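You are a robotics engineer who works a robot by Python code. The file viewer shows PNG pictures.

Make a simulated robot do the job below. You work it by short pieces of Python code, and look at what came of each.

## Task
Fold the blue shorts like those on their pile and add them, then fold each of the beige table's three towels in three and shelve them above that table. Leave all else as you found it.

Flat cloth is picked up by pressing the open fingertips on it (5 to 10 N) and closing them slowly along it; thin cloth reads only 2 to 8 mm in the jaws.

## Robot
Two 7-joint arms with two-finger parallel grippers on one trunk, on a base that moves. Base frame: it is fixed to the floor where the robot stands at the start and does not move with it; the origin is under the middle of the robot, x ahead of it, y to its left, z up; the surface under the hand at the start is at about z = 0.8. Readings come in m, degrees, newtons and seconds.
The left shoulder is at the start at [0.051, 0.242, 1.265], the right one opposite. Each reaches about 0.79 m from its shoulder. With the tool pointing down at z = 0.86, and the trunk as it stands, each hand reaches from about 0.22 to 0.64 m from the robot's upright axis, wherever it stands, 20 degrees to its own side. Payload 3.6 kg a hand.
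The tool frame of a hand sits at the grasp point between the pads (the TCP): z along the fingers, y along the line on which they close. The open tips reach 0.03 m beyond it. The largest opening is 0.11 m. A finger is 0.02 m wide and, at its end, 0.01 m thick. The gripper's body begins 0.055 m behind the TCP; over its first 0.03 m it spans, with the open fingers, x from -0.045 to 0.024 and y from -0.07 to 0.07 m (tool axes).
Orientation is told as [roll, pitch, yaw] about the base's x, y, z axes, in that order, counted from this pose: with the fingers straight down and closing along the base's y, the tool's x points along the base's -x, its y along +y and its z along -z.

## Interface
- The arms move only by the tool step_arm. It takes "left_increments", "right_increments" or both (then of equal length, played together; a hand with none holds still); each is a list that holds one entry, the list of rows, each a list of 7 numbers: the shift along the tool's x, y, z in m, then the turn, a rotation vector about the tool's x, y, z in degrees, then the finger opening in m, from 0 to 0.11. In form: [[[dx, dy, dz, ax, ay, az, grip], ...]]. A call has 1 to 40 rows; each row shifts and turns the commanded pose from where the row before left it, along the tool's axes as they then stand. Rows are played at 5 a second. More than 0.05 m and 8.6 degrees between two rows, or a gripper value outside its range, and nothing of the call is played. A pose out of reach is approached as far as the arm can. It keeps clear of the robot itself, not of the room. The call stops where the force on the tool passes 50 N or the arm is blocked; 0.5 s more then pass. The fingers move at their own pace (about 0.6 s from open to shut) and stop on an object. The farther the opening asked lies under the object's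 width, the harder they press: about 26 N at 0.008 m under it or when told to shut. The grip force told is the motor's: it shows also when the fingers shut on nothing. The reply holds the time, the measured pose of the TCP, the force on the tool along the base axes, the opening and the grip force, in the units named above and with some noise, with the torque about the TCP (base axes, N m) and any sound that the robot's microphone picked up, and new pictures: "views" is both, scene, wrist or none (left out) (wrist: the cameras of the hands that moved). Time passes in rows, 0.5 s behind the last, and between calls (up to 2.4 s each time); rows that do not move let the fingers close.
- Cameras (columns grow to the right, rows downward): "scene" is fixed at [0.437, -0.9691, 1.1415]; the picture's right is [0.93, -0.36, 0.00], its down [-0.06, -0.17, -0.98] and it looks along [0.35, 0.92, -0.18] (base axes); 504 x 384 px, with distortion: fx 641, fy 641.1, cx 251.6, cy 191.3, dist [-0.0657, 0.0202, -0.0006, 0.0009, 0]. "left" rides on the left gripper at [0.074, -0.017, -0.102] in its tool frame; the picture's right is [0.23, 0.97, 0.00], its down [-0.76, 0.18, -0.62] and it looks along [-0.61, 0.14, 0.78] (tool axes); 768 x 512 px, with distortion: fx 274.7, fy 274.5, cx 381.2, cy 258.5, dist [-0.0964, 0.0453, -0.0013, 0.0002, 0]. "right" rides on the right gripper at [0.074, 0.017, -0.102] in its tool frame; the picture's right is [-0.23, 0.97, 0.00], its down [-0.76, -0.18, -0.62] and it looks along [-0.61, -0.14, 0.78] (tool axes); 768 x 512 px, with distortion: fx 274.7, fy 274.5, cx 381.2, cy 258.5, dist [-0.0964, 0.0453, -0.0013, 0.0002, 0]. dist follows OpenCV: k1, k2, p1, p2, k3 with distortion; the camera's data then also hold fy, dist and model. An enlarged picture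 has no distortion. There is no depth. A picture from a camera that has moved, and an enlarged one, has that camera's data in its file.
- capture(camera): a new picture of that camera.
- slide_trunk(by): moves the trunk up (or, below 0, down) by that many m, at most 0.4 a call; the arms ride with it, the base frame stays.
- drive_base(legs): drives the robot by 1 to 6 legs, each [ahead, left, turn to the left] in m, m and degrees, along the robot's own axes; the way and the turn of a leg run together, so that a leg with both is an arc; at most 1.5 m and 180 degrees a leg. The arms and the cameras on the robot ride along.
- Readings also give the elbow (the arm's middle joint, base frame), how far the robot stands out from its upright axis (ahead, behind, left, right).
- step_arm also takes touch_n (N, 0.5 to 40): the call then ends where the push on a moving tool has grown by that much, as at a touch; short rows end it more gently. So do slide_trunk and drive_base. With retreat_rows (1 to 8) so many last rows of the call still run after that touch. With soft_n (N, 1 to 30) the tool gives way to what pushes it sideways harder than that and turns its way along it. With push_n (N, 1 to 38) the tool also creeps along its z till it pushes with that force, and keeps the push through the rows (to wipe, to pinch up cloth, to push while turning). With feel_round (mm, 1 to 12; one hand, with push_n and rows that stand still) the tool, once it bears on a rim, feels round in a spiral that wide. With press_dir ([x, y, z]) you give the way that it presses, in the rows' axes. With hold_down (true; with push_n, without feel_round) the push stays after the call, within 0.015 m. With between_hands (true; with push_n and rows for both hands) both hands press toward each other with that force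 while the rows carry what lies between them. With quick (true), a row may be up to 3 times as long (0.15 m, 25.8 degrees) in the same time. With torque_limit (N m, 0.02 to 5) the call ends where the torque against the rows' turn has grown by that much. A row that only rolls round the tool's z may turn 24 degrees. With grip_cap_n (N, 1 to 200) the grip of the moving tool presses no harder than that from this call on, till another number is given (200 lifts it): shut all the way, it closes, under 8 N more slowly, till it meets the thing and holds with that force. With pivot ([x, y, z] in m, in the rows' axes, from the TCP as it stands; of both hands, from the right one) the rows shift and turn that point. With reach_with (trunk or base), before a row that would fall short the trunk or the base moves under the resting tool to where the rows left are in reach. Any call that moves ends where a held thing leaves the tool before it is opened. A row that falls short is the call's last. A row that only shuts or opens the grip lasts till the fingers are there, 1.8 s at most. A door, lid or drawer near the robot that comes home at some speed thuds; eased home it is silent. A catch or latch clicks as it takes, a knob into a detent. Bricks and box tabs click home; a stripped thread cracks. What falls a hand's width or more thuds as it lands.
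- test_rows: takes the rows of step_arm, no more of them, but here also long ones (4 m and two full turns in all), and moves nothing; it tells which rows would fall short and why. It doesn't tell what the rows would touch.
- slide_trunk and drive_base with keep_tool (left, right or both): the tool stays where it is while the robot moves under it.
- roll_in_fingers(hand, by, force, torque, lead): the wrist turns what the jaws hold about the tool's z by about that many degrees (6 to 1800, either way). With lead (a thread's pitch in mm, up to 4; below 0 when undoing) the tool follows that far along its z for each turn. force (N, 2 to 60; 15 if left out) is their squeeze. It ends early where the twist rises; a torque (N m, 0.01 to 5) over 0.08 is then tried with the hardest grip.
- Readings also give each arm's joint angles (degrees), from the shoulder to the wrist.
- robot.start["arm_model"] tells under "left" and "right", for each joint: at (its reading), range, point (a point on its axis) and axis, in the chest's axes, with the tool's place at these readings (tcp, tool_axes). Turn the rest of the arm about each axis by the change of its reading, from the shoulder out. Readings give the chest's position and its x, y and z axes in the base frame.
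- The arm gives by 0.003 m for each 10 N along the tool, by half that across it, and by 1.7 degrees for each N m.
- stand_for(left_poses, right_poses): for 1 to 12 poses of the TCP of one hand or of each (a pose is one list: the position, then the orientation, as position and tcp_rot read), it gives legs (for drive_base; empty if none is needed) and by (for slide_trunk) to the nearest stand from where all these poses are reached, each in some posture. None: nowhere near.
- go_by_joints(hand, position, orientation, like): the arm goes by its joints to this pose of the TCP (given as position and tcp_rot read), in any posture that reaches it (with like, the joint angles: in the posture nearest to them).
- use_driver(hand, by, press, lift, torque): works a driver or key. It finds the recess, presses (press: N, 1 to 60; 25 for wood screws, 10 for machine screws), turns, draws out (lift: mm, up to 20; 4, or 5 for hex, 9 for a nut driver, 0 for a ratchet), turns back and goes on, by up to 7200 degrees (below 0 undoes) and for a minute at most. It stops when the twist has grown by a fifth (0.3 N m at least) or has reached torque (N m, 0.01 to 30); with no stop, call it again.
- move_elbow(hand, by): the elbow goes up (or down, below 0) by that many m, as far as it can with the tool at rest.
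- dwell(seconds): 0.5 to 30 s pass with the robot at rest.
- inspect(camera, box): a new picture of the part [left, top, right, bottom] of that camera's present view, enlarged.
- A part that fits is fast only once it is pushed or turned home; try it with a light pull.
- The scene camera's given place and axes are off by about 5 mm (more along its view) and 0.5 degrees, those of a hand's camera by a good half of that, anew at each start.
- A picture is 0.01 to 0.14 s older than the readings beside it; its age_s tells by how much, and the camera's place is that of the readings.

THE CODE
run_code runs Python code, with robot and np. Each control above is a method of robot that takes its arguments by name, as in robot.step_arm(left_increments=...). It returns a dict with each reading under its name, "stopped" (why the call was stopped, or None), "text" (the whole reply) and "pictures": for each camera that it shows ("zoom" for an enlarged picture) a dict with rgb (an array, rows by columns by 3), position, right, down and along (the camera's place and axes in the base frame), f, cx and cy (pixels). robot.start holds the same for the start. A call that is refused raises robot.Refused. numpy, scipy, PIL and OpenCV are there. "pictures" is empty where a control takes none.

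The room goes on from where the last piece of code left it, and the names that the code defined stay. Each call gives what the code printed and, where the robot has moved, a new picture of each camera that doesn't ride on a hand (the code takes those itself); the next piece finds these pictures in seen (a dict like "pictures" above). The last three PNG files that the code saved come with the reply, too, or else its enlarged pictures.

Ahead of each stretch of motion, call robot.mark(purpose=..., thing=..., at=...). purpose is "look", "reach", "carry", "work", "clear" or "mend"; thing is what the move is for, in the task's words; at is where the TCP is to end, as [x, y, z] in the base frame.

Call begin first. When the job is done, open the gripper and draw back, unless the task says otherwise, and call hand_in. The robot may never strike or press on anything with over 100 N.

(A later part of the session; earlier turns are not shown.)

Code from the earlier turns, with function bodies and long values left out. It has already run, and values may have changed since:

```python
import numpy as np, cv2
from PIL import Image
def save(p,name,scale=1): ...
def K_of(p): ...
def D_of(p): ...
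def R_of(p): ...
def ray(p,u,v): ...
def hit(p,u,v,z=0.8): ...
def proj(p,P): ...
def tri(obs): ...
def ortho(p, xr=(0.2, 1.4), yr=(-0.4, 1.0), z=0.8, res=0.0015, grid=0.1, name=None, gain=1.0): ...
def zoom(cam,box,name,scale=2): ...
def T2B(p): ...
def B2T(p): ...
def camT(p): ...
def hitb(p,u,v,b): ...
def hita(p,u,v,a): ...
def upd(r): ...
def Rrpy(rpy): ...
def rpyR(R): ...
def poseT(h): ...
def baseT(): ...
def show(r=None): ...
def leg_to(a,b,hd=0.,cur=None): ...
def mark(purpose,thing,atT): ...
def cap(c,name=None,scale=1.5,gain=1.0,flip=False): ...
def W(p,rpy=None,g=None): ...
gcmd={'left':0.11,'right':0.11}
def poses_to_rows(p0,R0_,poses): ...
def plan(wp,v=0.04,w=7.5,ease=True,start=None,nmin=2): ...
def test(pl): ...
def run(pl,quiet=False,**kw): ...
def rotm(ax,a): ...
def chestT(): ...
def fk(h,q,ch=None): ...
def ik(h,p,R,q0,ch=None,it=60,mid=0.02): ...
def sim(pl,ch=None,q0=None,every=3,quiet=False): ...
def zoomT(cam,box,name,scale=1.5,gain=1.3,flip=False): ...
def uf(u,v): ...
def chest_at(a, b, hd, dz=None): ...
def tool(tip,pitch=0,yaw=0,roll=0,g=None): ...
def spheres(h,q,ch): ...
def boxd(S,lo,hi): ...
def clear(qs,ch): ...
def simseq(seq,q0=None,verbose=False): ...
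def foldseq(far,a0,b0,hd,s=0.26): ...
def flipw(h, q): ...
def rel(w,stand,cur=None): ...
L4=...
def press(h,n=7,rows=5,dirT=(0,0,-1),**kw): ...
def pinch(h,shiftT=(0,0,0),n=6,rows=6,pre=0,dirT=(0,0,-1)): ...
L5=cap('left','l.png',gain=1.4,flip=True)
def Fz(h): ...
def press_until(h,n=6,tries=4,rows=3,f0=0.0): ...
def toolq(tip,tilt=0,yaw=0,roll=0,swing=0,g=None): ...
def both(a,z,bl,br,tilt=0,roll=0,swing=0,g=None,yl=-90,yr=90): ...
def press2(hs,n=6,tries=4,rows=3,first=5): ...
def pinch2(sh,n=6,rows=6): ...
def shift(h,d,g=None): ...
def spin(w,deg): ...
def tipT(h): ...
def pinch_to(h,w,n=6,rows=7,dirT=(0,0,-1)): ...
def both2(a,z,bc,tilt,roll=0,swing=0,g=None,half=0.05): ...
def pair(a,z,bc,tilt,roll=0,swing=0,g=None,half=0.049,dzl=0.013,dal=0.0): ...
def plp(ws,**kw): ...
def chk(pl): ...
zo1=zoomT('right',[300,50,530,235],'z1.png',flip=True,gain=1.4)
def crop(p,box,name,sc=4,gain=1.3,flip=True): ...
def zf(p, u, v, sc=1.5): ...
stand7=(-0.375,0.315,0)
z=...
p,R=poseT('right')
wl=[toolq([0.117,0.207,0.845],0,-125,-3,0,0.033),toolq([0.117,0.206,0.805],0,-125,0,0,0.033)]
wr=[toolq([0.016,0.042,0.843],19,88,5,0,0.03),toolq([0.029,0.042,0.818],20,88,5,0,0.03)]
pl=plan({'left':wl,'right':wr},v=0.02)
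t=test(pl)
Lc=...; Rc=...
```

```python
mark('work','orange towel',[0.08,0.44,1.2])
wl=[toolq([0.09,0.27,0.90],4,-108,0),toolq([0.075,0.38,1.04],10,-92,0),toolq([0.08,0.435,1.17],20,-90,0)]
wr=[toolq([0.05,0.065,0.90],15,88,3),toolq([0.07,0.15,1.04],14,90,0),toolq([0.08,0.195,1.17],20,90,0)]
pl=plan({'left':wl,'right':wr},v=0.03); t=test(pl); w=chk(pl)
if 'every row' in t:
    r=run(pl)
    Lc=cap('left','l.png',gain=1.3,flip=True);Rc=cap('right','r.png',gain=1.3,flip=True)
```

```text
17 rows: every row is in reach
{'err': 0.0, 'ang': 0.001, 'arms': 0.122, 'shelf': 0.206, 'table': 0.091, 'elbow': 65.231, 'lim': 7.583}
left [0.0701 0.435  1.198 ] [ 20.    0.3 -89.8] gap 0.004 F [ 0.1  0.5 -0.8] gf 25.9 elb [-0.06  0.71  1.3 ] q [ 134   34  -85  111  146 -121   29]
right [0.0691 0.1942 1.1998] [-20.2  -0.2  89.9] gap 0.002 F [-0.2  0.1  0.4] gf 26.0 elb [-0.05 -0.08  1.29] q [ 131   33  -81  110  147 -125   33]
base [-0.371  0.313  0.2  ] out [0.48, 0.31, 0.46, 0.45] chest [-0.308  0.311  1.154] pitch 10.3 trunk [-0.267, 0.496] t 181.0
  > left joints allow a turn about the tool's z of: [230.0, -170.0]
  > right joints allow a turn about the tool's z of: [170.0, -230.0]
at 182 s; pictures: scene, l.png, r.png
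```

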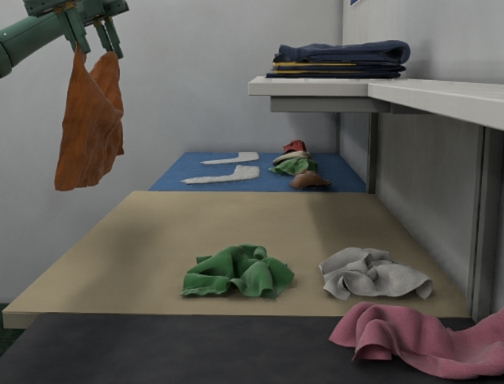

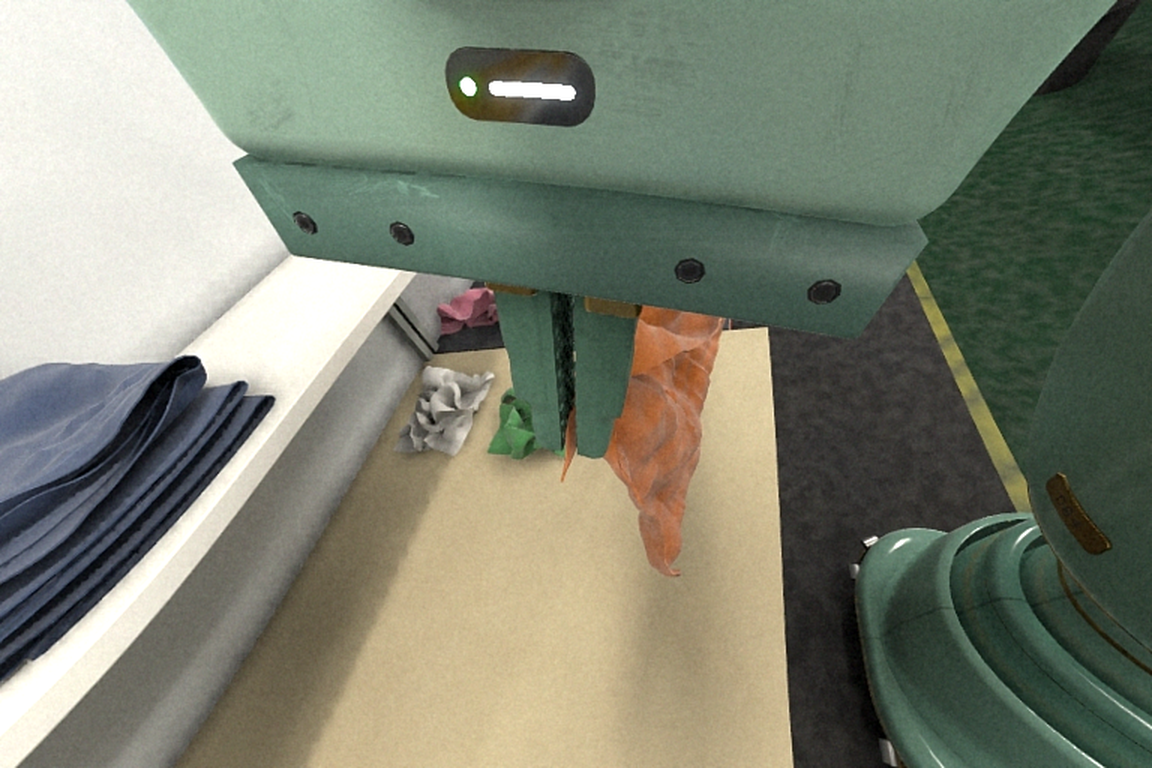

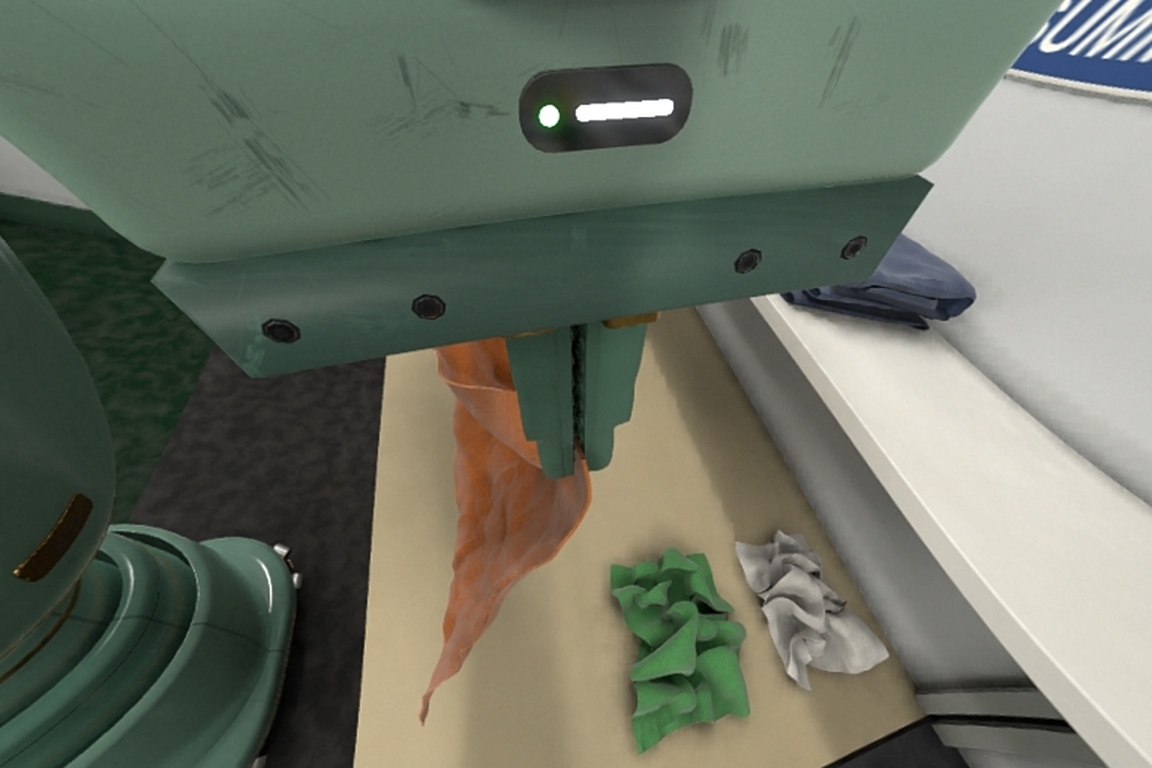

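```python
z=zoomT('scene',[20,30,230,200],'z1.png',scale=2,gain=1.7)
```

```text
at 183 s; pictures: z1.png
```

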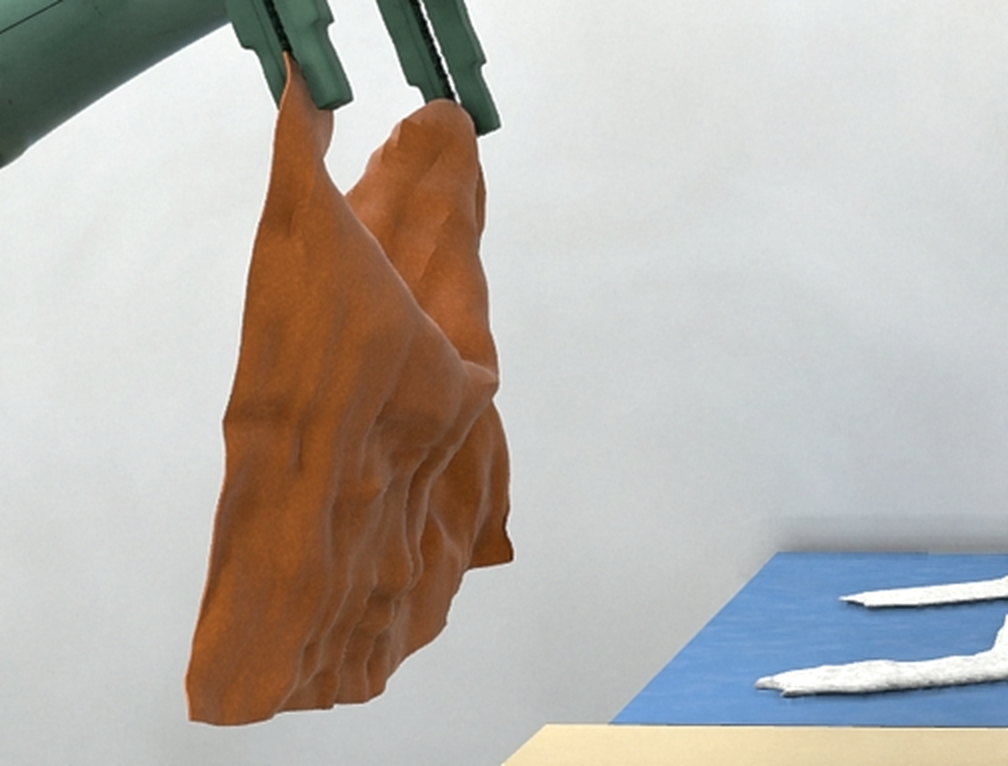

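```python
A,e=tri([(z,190/2,720/2),(Rc,*uf(423,726))]);B,e2=tri([(z,512/2,561/2),(Lc,*uf(680,575))]); print(A,e,B,e2,np.linalg.norm(A-B),tipT('left'),tipT('right'))
print(tri([(Lc,*uf(718,352)),(Rc,*uf(437,375))]))
```

```text
[0.03809454 0.12758301 0.95632746] [np.float64(0.000669466800589786), np.float64(0.000669466800589842)] [0.08308816 0.42602162 0.97541158] [np.float64(0.007359183103281725), np.float64(0.007359183103281828)] 0.3024140072303686 [0.08038066 0.43522741 1.16980961] [0.07949959 0.19430183 1.17164538]
(array([0.04223669, 0.30590506, 1.07890685]), [np.float64(0.0016947767433342688), np.float64(0.0016947767433342633)])
at 183 s; pictures: none, as the robot has not moved
```

```python
bc=baseT()[1]
ws=[pair(0.13,1.10,bc,25,0,0,half=0.15,dzl=0.0)]
pl=plp(ws,v=0.02); t=test(pl)
if 'every row' in t:
    r=run(pl)
    r=upd(robot.drive_base(legs=[leg_to(-0.335,0.55,0)])); show(r)
    Lc=cap('left','l.png',gain=1.3,flip=True);Rc=cap('right','r.png',gain=1.3,flip=True)
    z=zoomT('scene',[80,50,290,220],'z1.png',scale=2,gain=1.7)
```

```text
7 rows: every row is in reach
left [0.1177 0.4617 1.1275] [ 24.8   0.1 -90. ] gap 0.004 F [ 0.1  0.1 -0.5] gf 25.8 elb [-0.05  0.73  1.24] q [ 118   40  -82  115  126 -117   24]
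right [0.1172 0.1624 1.1262] [-24.8  -0.1  89.8] gap 0.002 F [-0.4  0.1  0.4] gf 26.3 elb [-0.04 -0.11  1.23] q [ 116   40  -80  116  126 -120   26]
base [-0.371  0.313  0.2  ] out [0.52, 0.31, 0.48, 0.48] chest [-0.309  0.311  1.154] pitch 10.3 trunk [-0.267, 0.496] t 184.9
  > left joints allow a turn about the tool's z of: [220.0, -180.0]
  > right joints allow a turn about the tool's z of: [180.0, -220.0]
left [0.1548 0.6895 1.1276] [ 24.8   0.2 -90.3] gap 0.004 F [ 0.3  0.  -0.5] gf 25.9 elb [-0.01  0.96  1.24] q [ 118   40  -82  115  126 -117   24]
right [0.1529 0.3905 1.1267] [-24.8  -0.1  89.5] gap 0.002 F [-0.1  0.4  0.5] gf 26.0 elb [-0.01  0.12  1.23] q [ 116   39  -80  115  126 -120   26]
base [-0.338  0.542 -0.4  ] out [0.52, 0.3, 0.48, 0.48] chest [-0.273  0.541  1.154] pitch 10.3 trunk [-0.268, 0.495] t 187.0
at 188 s; pictures: scene, l.png, r.png, z1.png
```

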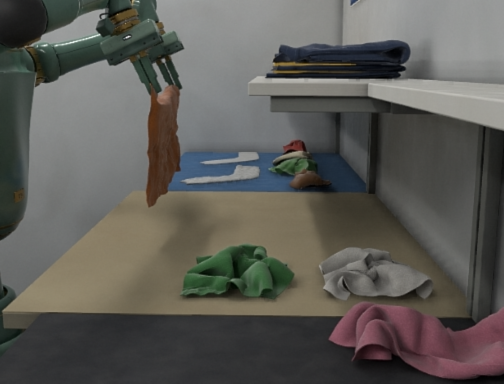

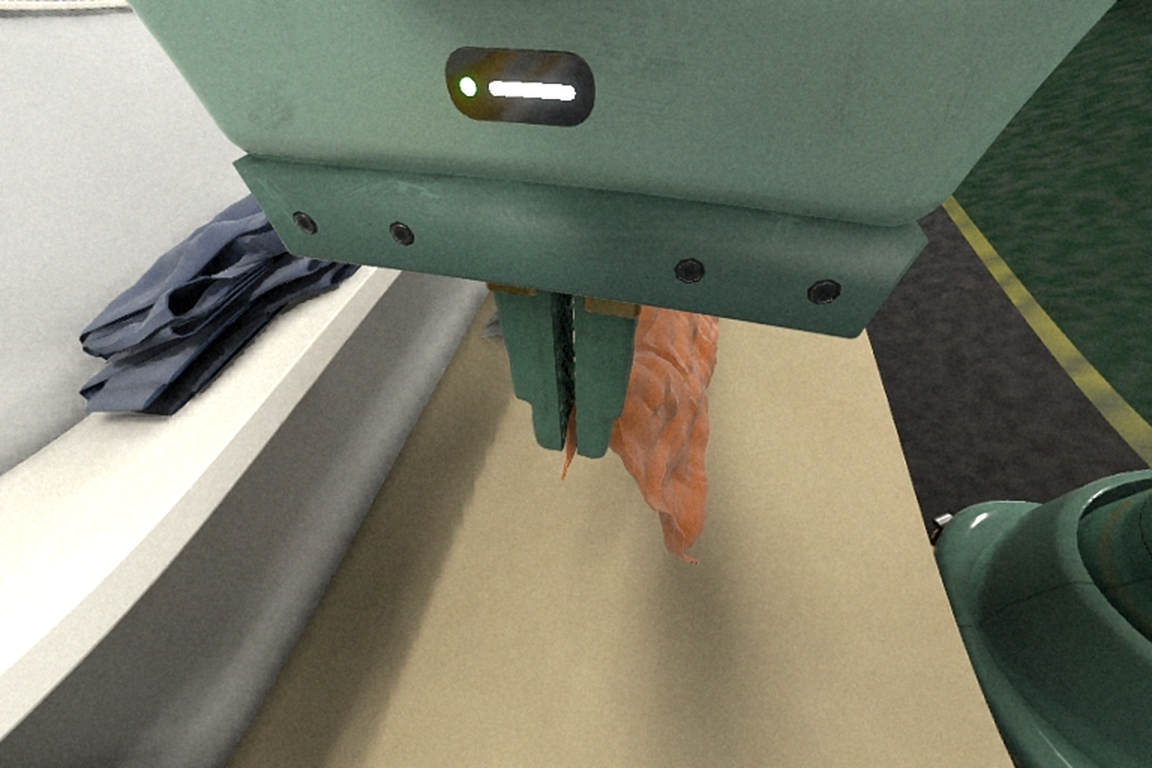

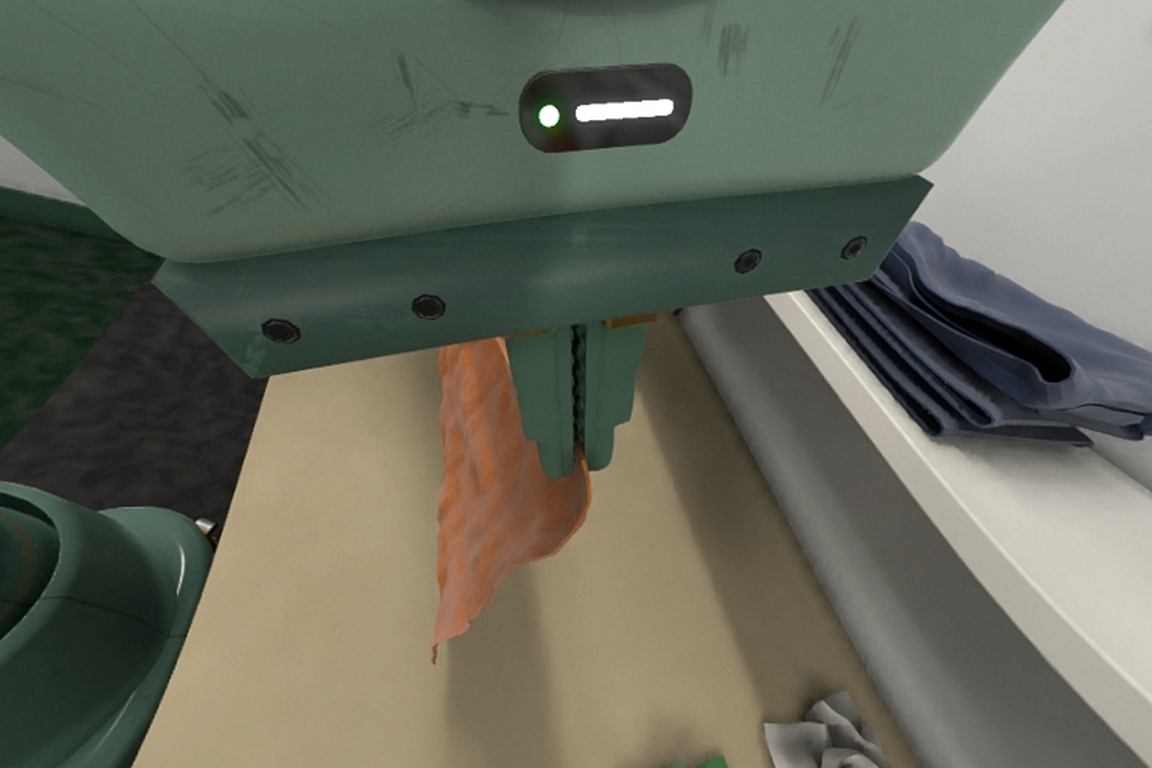

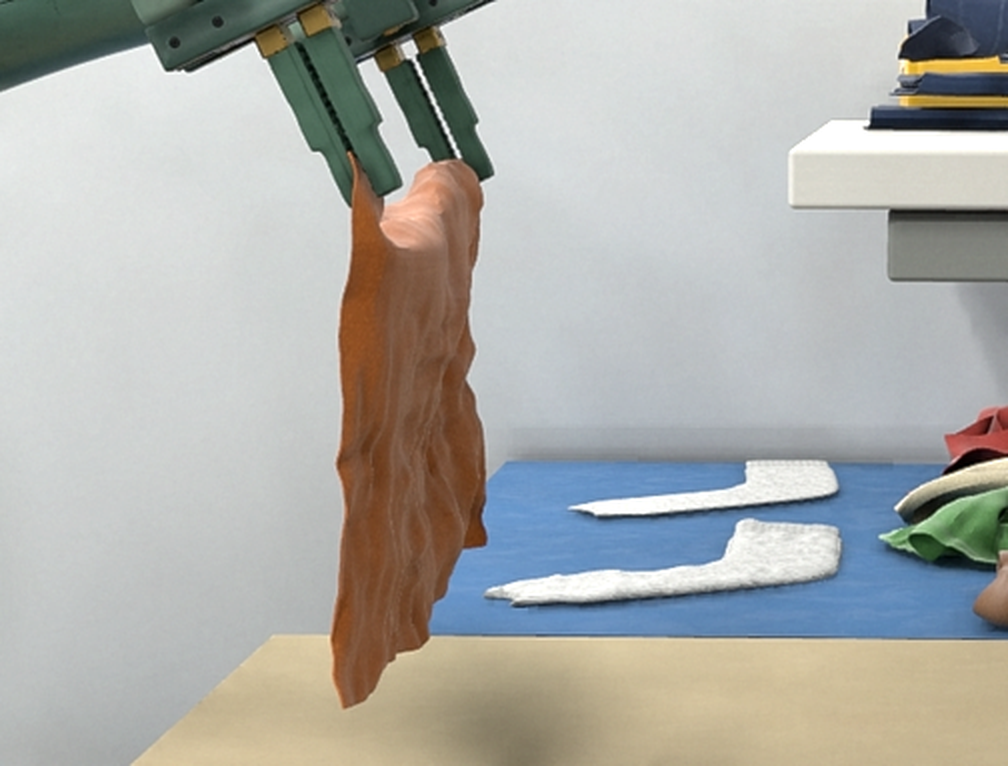

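```python
bc=0.54
def pr(a,z,tilt,half=0.154,g=None,dal=0.0,dzl=0.0,bc_=None,roll=0): return pair(a,z,bc if bc_ is None else bc_,tilt,roll,0,g=g,half=half,dzl=dzl,dal=dal)
ws=[pr(0.27,1.075,33,0.152,dzl=-0.012),pr(0.295,1.03,35,0.153,dzl=-0.015),pr(0.245,0.985,35,dzl=-0.012,dal=0.004),pr(0.15,0.915,32,dzl=-0.006,dal=0.012),pr(0.075,0.85,28,dal=0.018),pr(0.05,0.82,26,dal=0.018)]
pl=plp(ws,v=0.028); t=test(pl); w=chk(pl)
if 'every row' in t and w['shelf']>0.02:
    mark('work','orange towel',[0.045,0.69,0.845])
    r=run(pl)
    Lc=cap('left','l.png',gain=1.3,flip=True);Rc=cap('right','r.png',gain=1.3,flip=True)
    z=zoomT('scene',[80,170,270,260],'z1.png',scale=2,gain=1.7)
```

```text
20 rows: every row is in reach
{'err': 0.0, 'ang': 0.001, 'arms': 0.207, 'shelf': 0.055, 'table': 0.071, 'elbow': 97.879, 'lim': 2.642}
left [0.0454 0.6952 0.8465] [ 26.1  -0.3 -89.9] gap 0.004 F [ 0.5 -0.7 -0.6] gf 25.3 elb [-0.03  0.98  1.05] q [  76   45  -98  139   69 -109   42]
right [0.0279 0.3877 0.8472] [-26.1  -0.1  90. ] gap 0.002 F [0.1 0.8 0.9] gf 26.2 elb [-0.04  0.1   1.04] q [  73   45  -97  142   69 -113   44]
base [-0.338  0.542 -0.4  ] out [0.41, 0.3, 0.51, 0.51] chest [-0.272  0.542  1.155] pitch 10.3 trunk [-0.268, 0.495] t 192.6
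  > left joints allow a turn about the tool's z of: [240.0, -190.0]
  > right joints allow a turn about the tool's z of: [190.0, -240.0]
at 193 s; pictures: scene, l.png, r.png, z1.png
```

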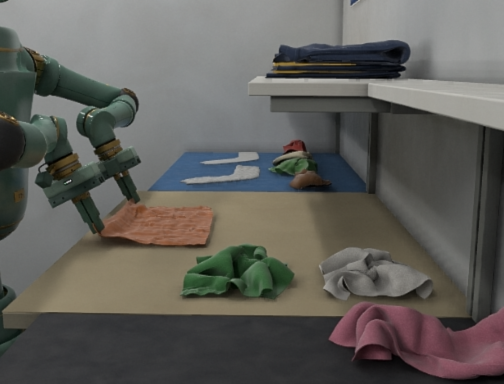

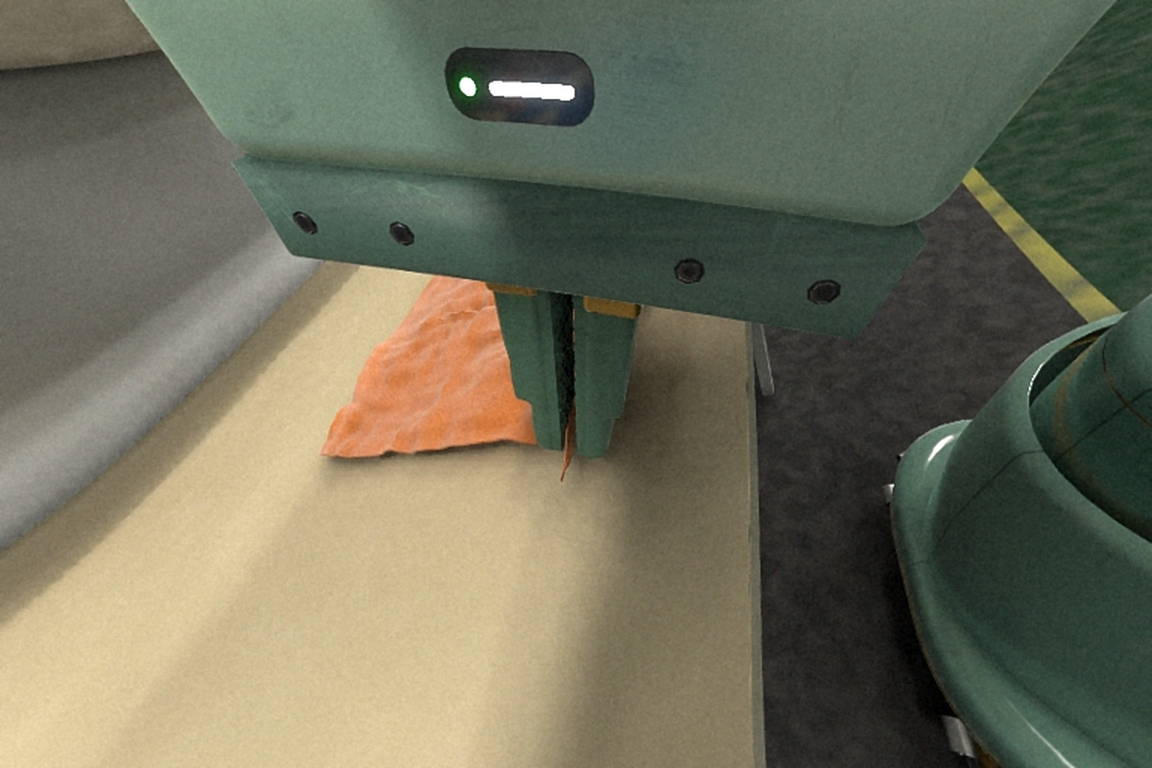

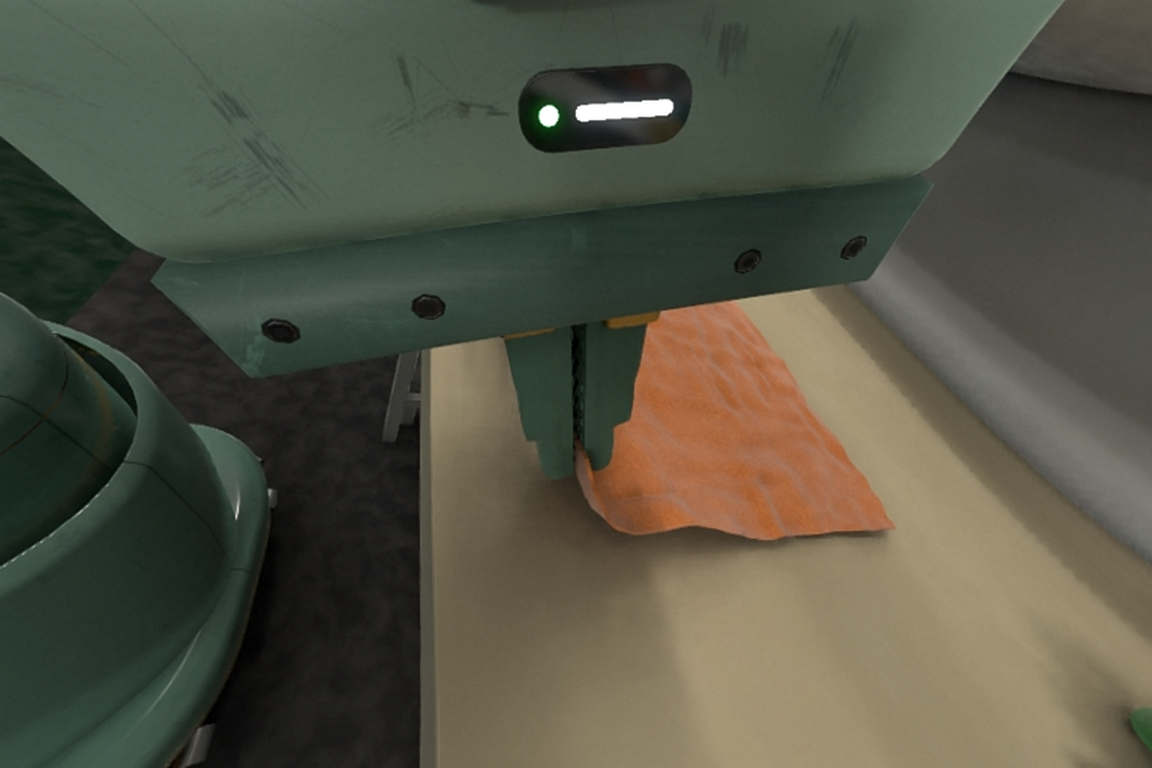

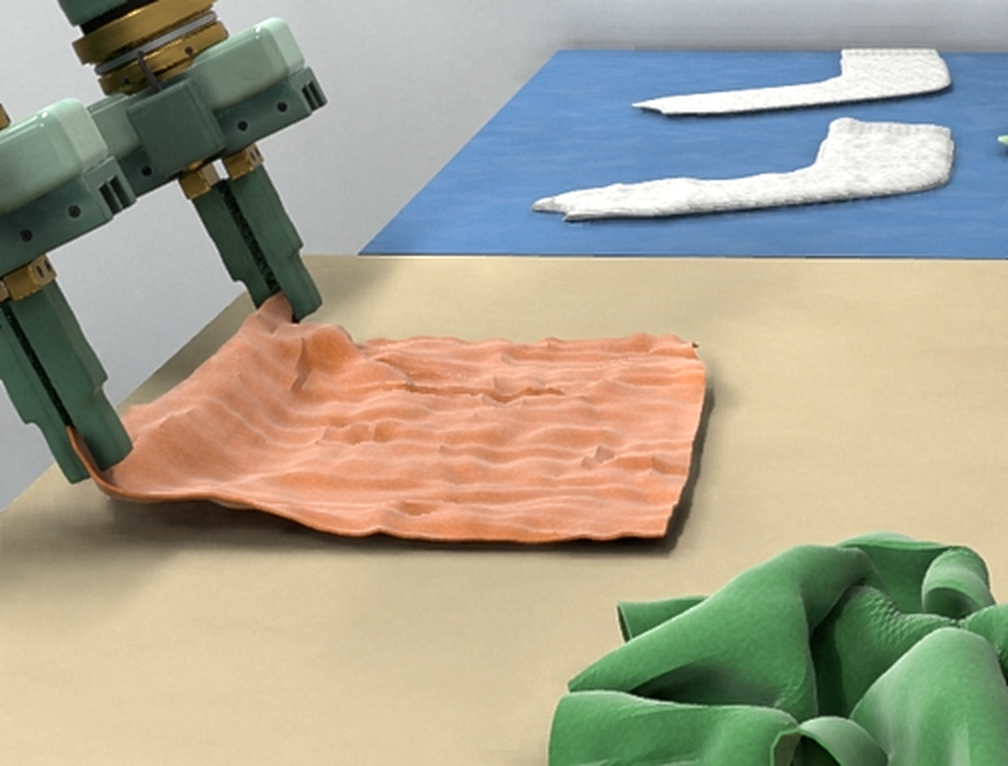

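```python
mark('clear','orange towel',[0.04,0.69,0.88])
ws=[pr(0.049,0.822,26,dal=0.018,g=0.022),pr(0.03,0.835,24,dal=0.018,g=0.03),pr(0.03,0.87,15,dal=0.018,g=0.04)]
pl=plp(ws,v=0.014)
s0={h:pl[h][-1] for h in pl}
pl2=plan({'left':[toolq([0.15,0.70,0.92],5,-45,g=0.045),toolq([0.235,0.695,0.90],0,0)],'right':[toolq([0.04,0.53,0.92],5,45,g=0.045),toolq([0.045,0.68,0.92],0,0)]},start=s0,v=0.035)
pl={h:pl[h]+pl2[h] for h in pl}; t=test(pl); w=chk(pl)
if 'every row' in t and w['arms']>0.015:
    r=run(pl)
    Lc=cap('left','l.png',gain=1.3,flip=True);Rc=cap('right','r.png',gain=1.3,flip=True)
    Sx=cap('scene')
    a=ortho(Rc,xr=(-0.02,0.32),yr=(0.33,0.78),z=0.803,res=0.0008,grid=0.05,gain=1.2);b=ortho(Lc,xr=(-0.02,0.32),yr=(0.33,0.78),z=0.803,res=0.0008,grid=0.05,gain=1.2)
    Image.fromarray(np.hstack([a,b])).save('o.png')
```

```text
22 rows: right hand would fall short: row 3 (row 3: joint 4 at its end (1 is at the shoulder); short by 0.011 m and 1.0 degrees; the last pose is in reach with the trunk moved by -0.05 m; with reach_with the robot looks for a place from which the rows are in reach)
{'err': 0.014, 'ang': 1.151, 'arms': 0.03, 'shelf': 0.072, 'table': 0.075, 'elbow': 80.301, 'lim': 2.0}
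at 193 s; pictures: scene
```

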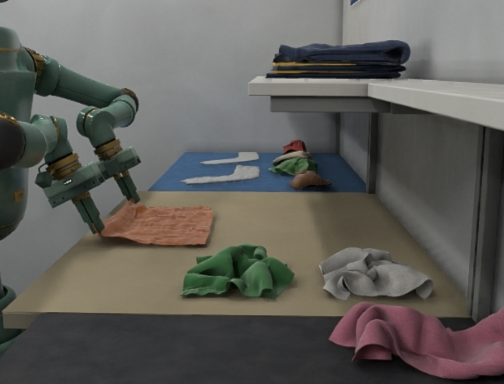

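```python
ws=[pr(0.049,0.822,25,dal=0.018,g=0.022),pr(0.035,0.837,18,dal=0.018,g=0.03),pr(0.035,0.87,9,dal=0.018,g=0.04)]
pl=plp(ws,v=0.014)
s0={h:pl[h][-1] for h in pl}
pl2=plan({'left':[toolq([0.16,0.70,0.92],3,-45,g=0.045),toolq([0.235,0.695,0.90],0,0)],'right':[toolq([0.04,0.53,0.92],3,45,g=0.045),toolq([0.045,0.68,0.92],0,0)]},start=s0,v=0.035)
pl={h:pl[h]+pl2[h] for h in pl}; t=test(pl); w=chk(pl)
def look2(xr=(-0.02,0.32),yr=(0.33,0.78),z=0.803,gain=1.2):
    global Lc,Rc,Sx
    Lc=cap('left','l.png',gain=1.3,flip=True);Rc=cap('right','r.png',gain=1.3,flip=True)
    a=ortho(Lc,xr=xr,yr=yr,z=z,res=0.0007,grid=0.05,gain=gain);b=ortho(Rc,xr=xr,yr=yr,z=z,res=0.0007,grid=0.05,gain=gain)
    Image.fromarray(np.hstack([a,b])).save('o.png')
if 'every row' in t and w['arms']>0.015:
    r=run(pl); look2()
```

```text
22 rows: every row is in reach
{'err': 0.0, 'ang': 0.001, 'arms': 0.033, 'shelf': 0.072, 'table': 0.076, 'elbow': 80.301, 'lim': 2.055}
left [0.2358 0.6937 0.9296] [ 0.3  0.3 -0.1] gap 0.0428 F [ 0.3 -0.2 -0.2] gf 0.1 elb [0.04 0.9  1.15] q [ 101   28  -96   80  123 -102   84]
right [0.0461 0.6796 0.9495] [-0.2  0.1 -0. ] gap 0.0428 F [-0.3 -0.3  0.6] gf 0.0 elb [0.04 0.39 1.18] q [106 -12 -98  84 127 -99 126]
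base [-0.338  0.542 -0.4  ] out [0.63, 0.3, 0.43, 0.3] chest [-0.272  0.542  1.155] pitch 10.3 trunk [-0.268, 0.495] t 197.6
  > left joints allow a turn about the tool's z of: [280.0, -110.0]
  > right joints allow a turn about the tool's z of: [70.0, -330.0]
at 198 s; pictures: scene, l.png, r.png, o.png
```

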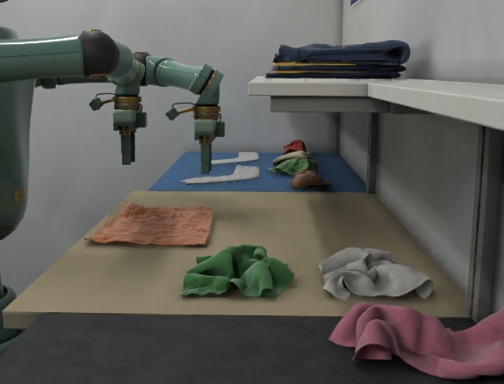

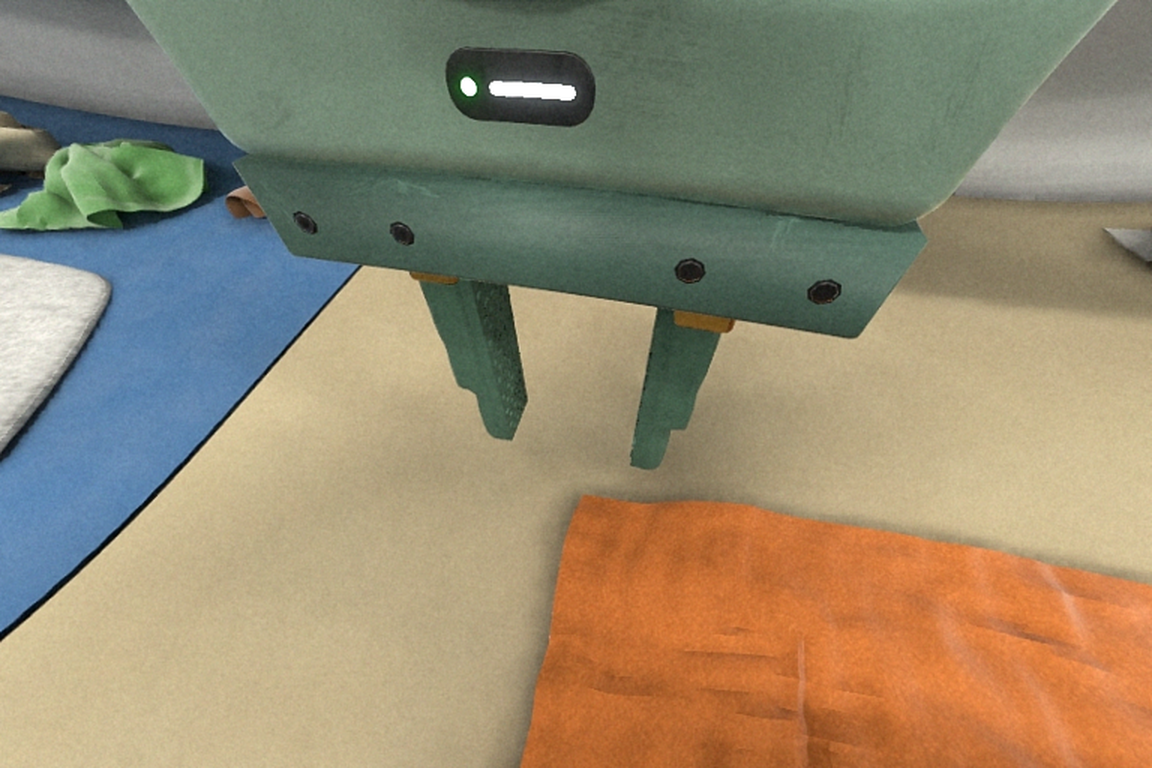

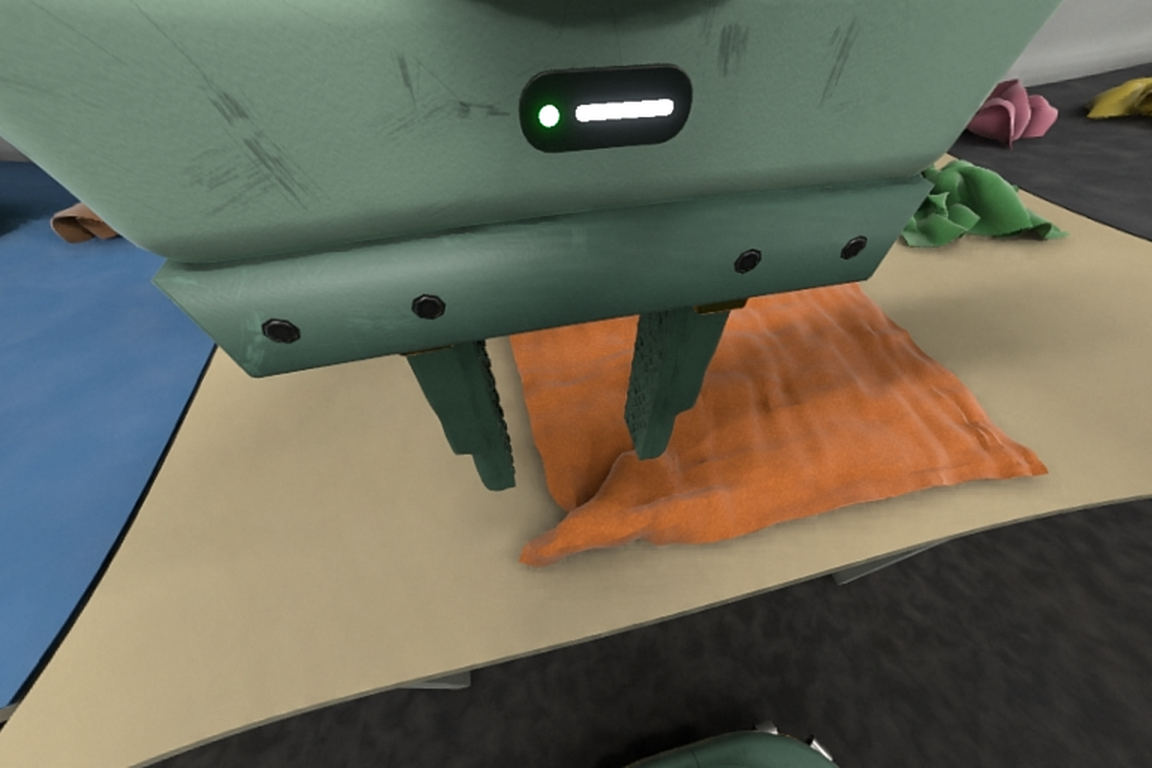

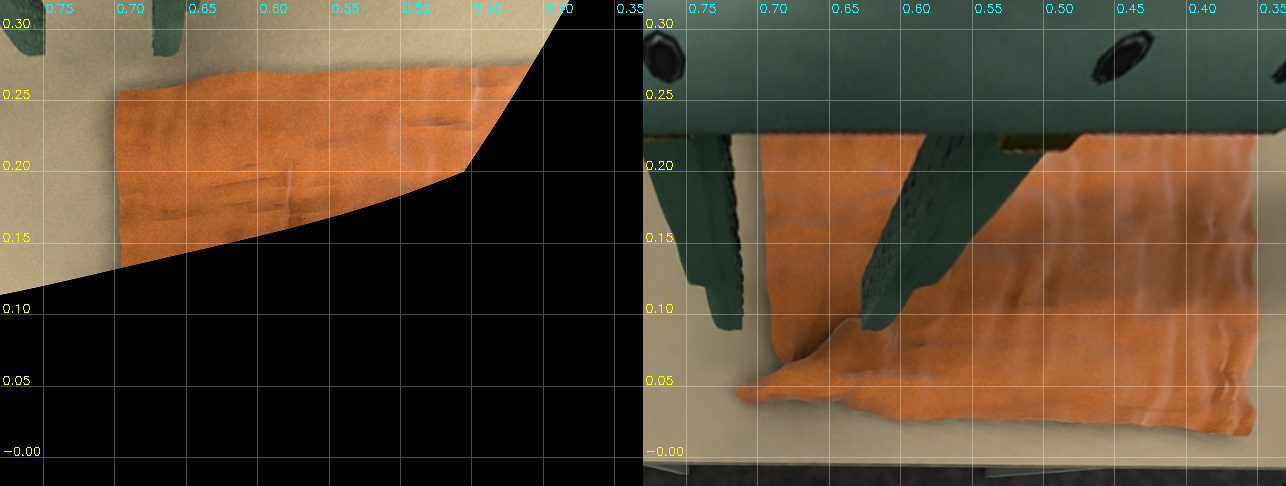

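```python
zc=zoomT('right',[290,110,450,217],'z1.png',flip=True,gain=1.4)
z=zoomT('scene',[100,185,184,249],'z2.png',scale=2,gain=1.5)
```

```text
at 198 s; pictures: z1.png, z2.png
```

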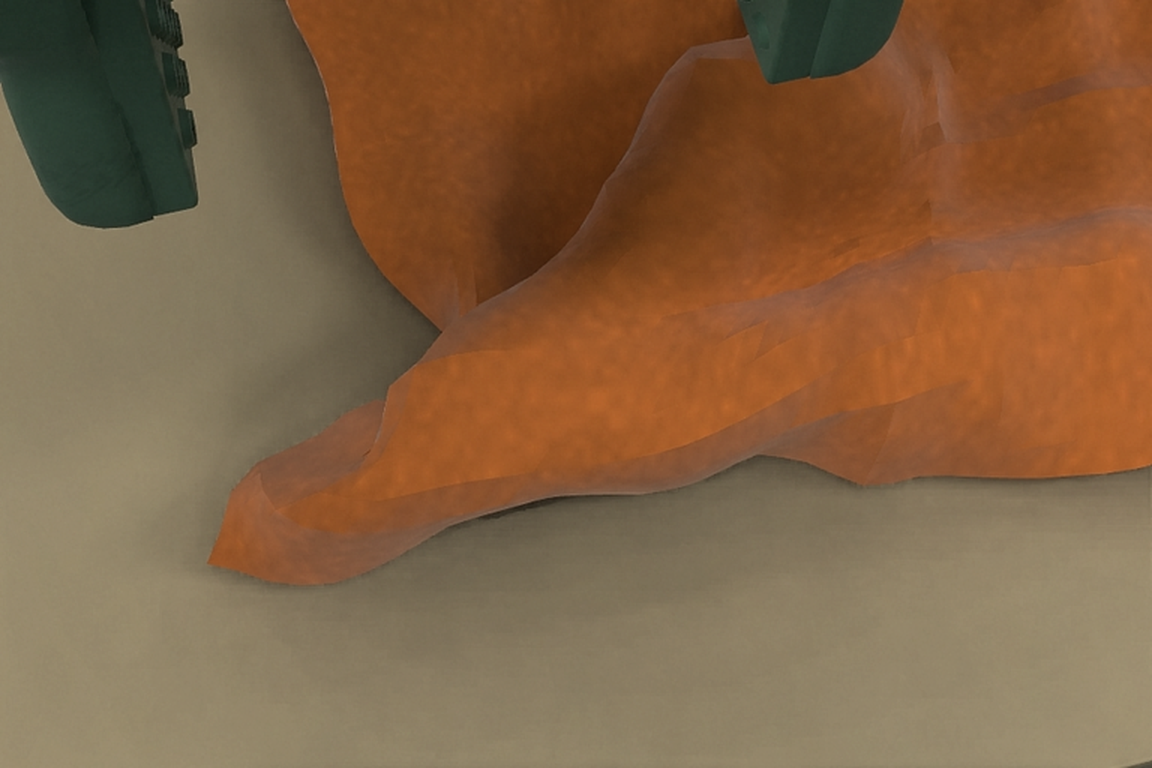

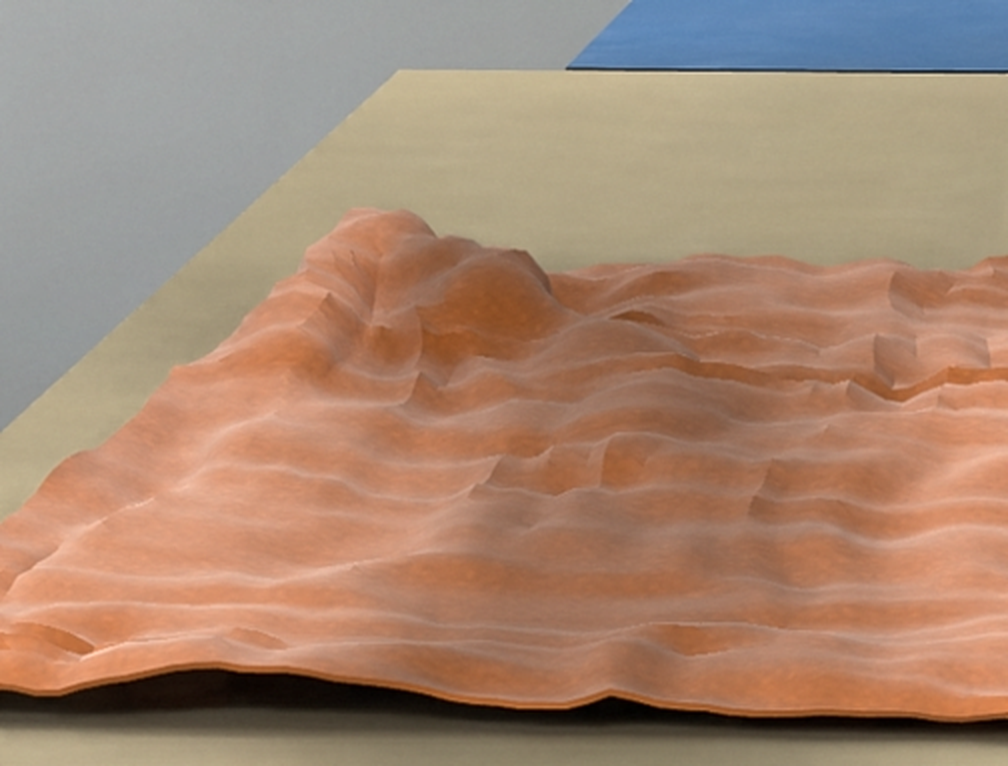

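```python
mark('reach','orange towel',[0.24,0.687,0.833])
pl=plan({'left':[toolq([0.24,0.688,0.85],0,0,g=0.037),toolq([0.24,0.687,0.81],0,0)],'right':[toolq([0.044,0.70,0.855],0,0,g=0.036),toolq([0.044,0.70,0.809],0,0)]},v=0.03)
r=run(pl,quiet=True)
r=press2(['left','right'],n=5,first=4); show(r)
Lc=cap('left');Rc=cap('right')
a=crop(Lc,(250,130,520,310),None,2);b=crop(Rc,(250,130,520,310),None,2)
if Fz('left')>2 and Fz('right')>2:
    mark('work','orange towel',[0.24,0.515,0.845])
    r=pinch2({'left':(0,-0.008,0),'right':(0,-0.008,0)},n=5,rows=5); show(r)
Lc=cap('left');Rc=cap('right')
c=crop(Lc,(250,130,520,310),None,2);d=crop(Rc,(250,130,520,310),None,2)
def quad(a,b,c,d,name='q.png'): Image.fromarray(np.vstack([np.hstack([a,b]),np.hstack([c,d])])).save(name)
quad(a,b,c,d)
```

```text
left [0.24   0.6873 0.8332] [-0.3 -0.2 -0.1] gap 0.0365 F [1.  1.  5.5] gf 0.0 elb [0.04 0.89 1.09] q [ 90  24 -96  73 111 -91  77]
right [0.0434 0.7007 0.8421] [0.1 0.1 0.1] gap 0.0367 F [-0.3 -0.1  4.9] gf 0.0 elb [0.03 0.42 1.11] q [  92  -18 -105   75  113  -90  120]
base [-0.338  0.542 -0.4  ] out [0.63, 0.3, 0.41, 0.31] chest [-0.273  0.542  1.155] pitch 10.2 trunk [-0.268, 0.495] t 203.0
  > left joints allow a turn about the tool's z of: [250.0, -100.0]
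  > right joints allow a turn about the tool's z of: [60.0, -300.0]
left [0.2406 0.6806 0.8338] [-0.2 -0.3  0.1] gap 0.0022 F [0.6 1.7 5.7] gf 25.7 elb [0.04 0.88 1.09] q [ 90  23 -96  73 111 -91  78]
right [0.0436 0.6929 0.8411] [ 0.   0.1 -0.2] gap 0.0 F [-0.2  2.1  4.3] gf 7.5 elb [0.03 0.41 1.1 ] q [  93  -16 -105   77  112  -90  121]
base [-0.338  0.542 -0.4  ] out [0.63, 0.3, 0.41, 0.31] chest [-0.273  0.543  1.155] pitch 10.2 trunk [-0.268, 0.495] t 204.7
  > left joints allow a turn about the tool's z of: [250.0, -100.0]
  > right joints allow a turn about the tool's z of: [60.0, -300.0]
at 205 s; pictures: scene, q.png
```

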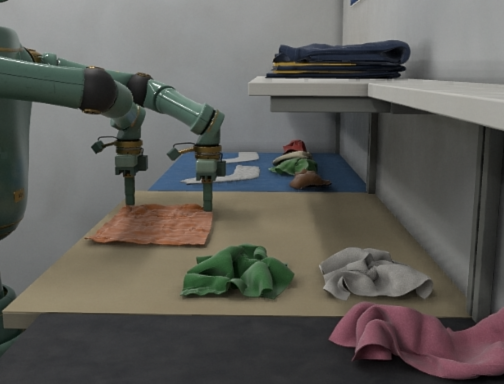

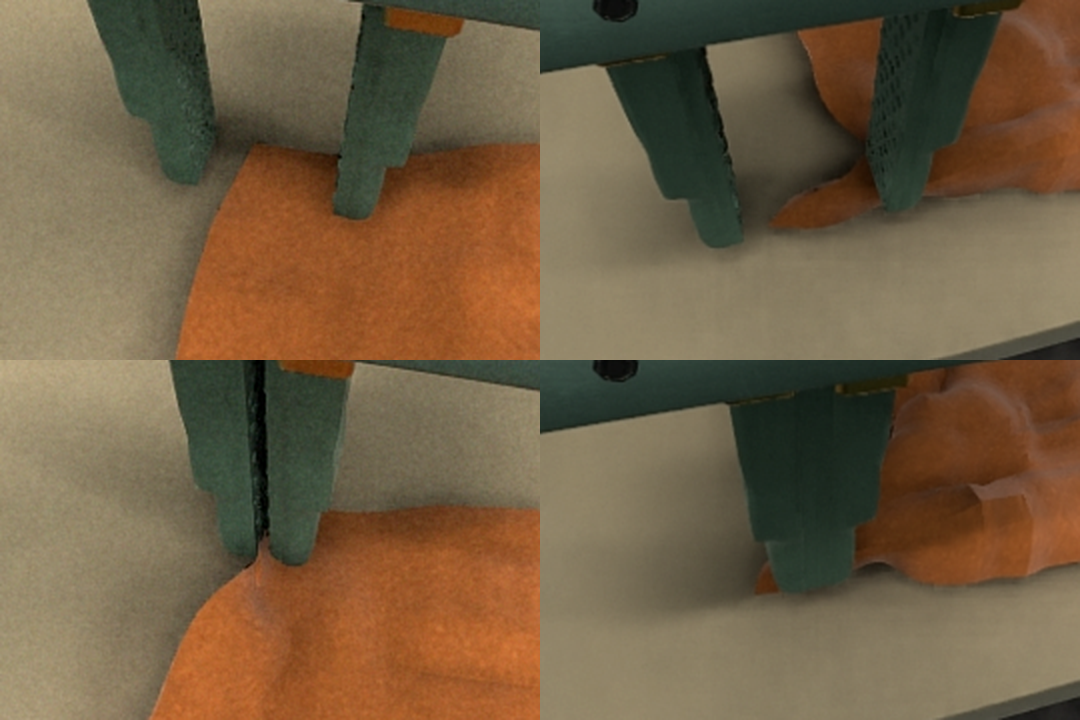

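```python
mark('mend','orange towel',[0.04,0.70,0.865])
pl=plan({'right':[toolq([0.042,0.695,0.825],0,0,g=0.005),toolq([0.04,0.70,0.845],0,0,g=0.05)]},v=0.012); r=run(pl)
Rc=cap('right'); zc=zoomT('right',[290,130,480,257],'z1.png',flip=True,gain=1.5)
ortho(zc,xr=(0.0,0.13),yr=(0.6,0.76),z=0.807,res=0.0002,grid=0.01,gain=1.5,name='o.png')
```

```text
left [0.2407 0.6805 0.8338] [-0.2 -0.3  0.1] gap 0.0022 F [0.5 2.6 6.1] gf 26.4 elb [0.04 0.88 1.09] q [ 90  23 -96  73 111 -91  78]
right [0.0404 0.6992 0.8736] [0.  0.  0.1] gap 0.0502 F [-0.3 -0.1  0.5] gf 0.1 elb [0.04 0.42 1.13] q [  97  -17 -103   78  117  -93  123]
base [-0.338  0.542 -0.4  ] out [0.63, 0.3, 0.41, 0.31] chest [-0.273  0.542  1.155] pitch 10.3 trunk [-0.268, 0.495] t 206.2
  > right joints allow a turn about the tool's z of: [60.0, -310.0]
at 206 s; pictures: scene, z1.png, o.png
```

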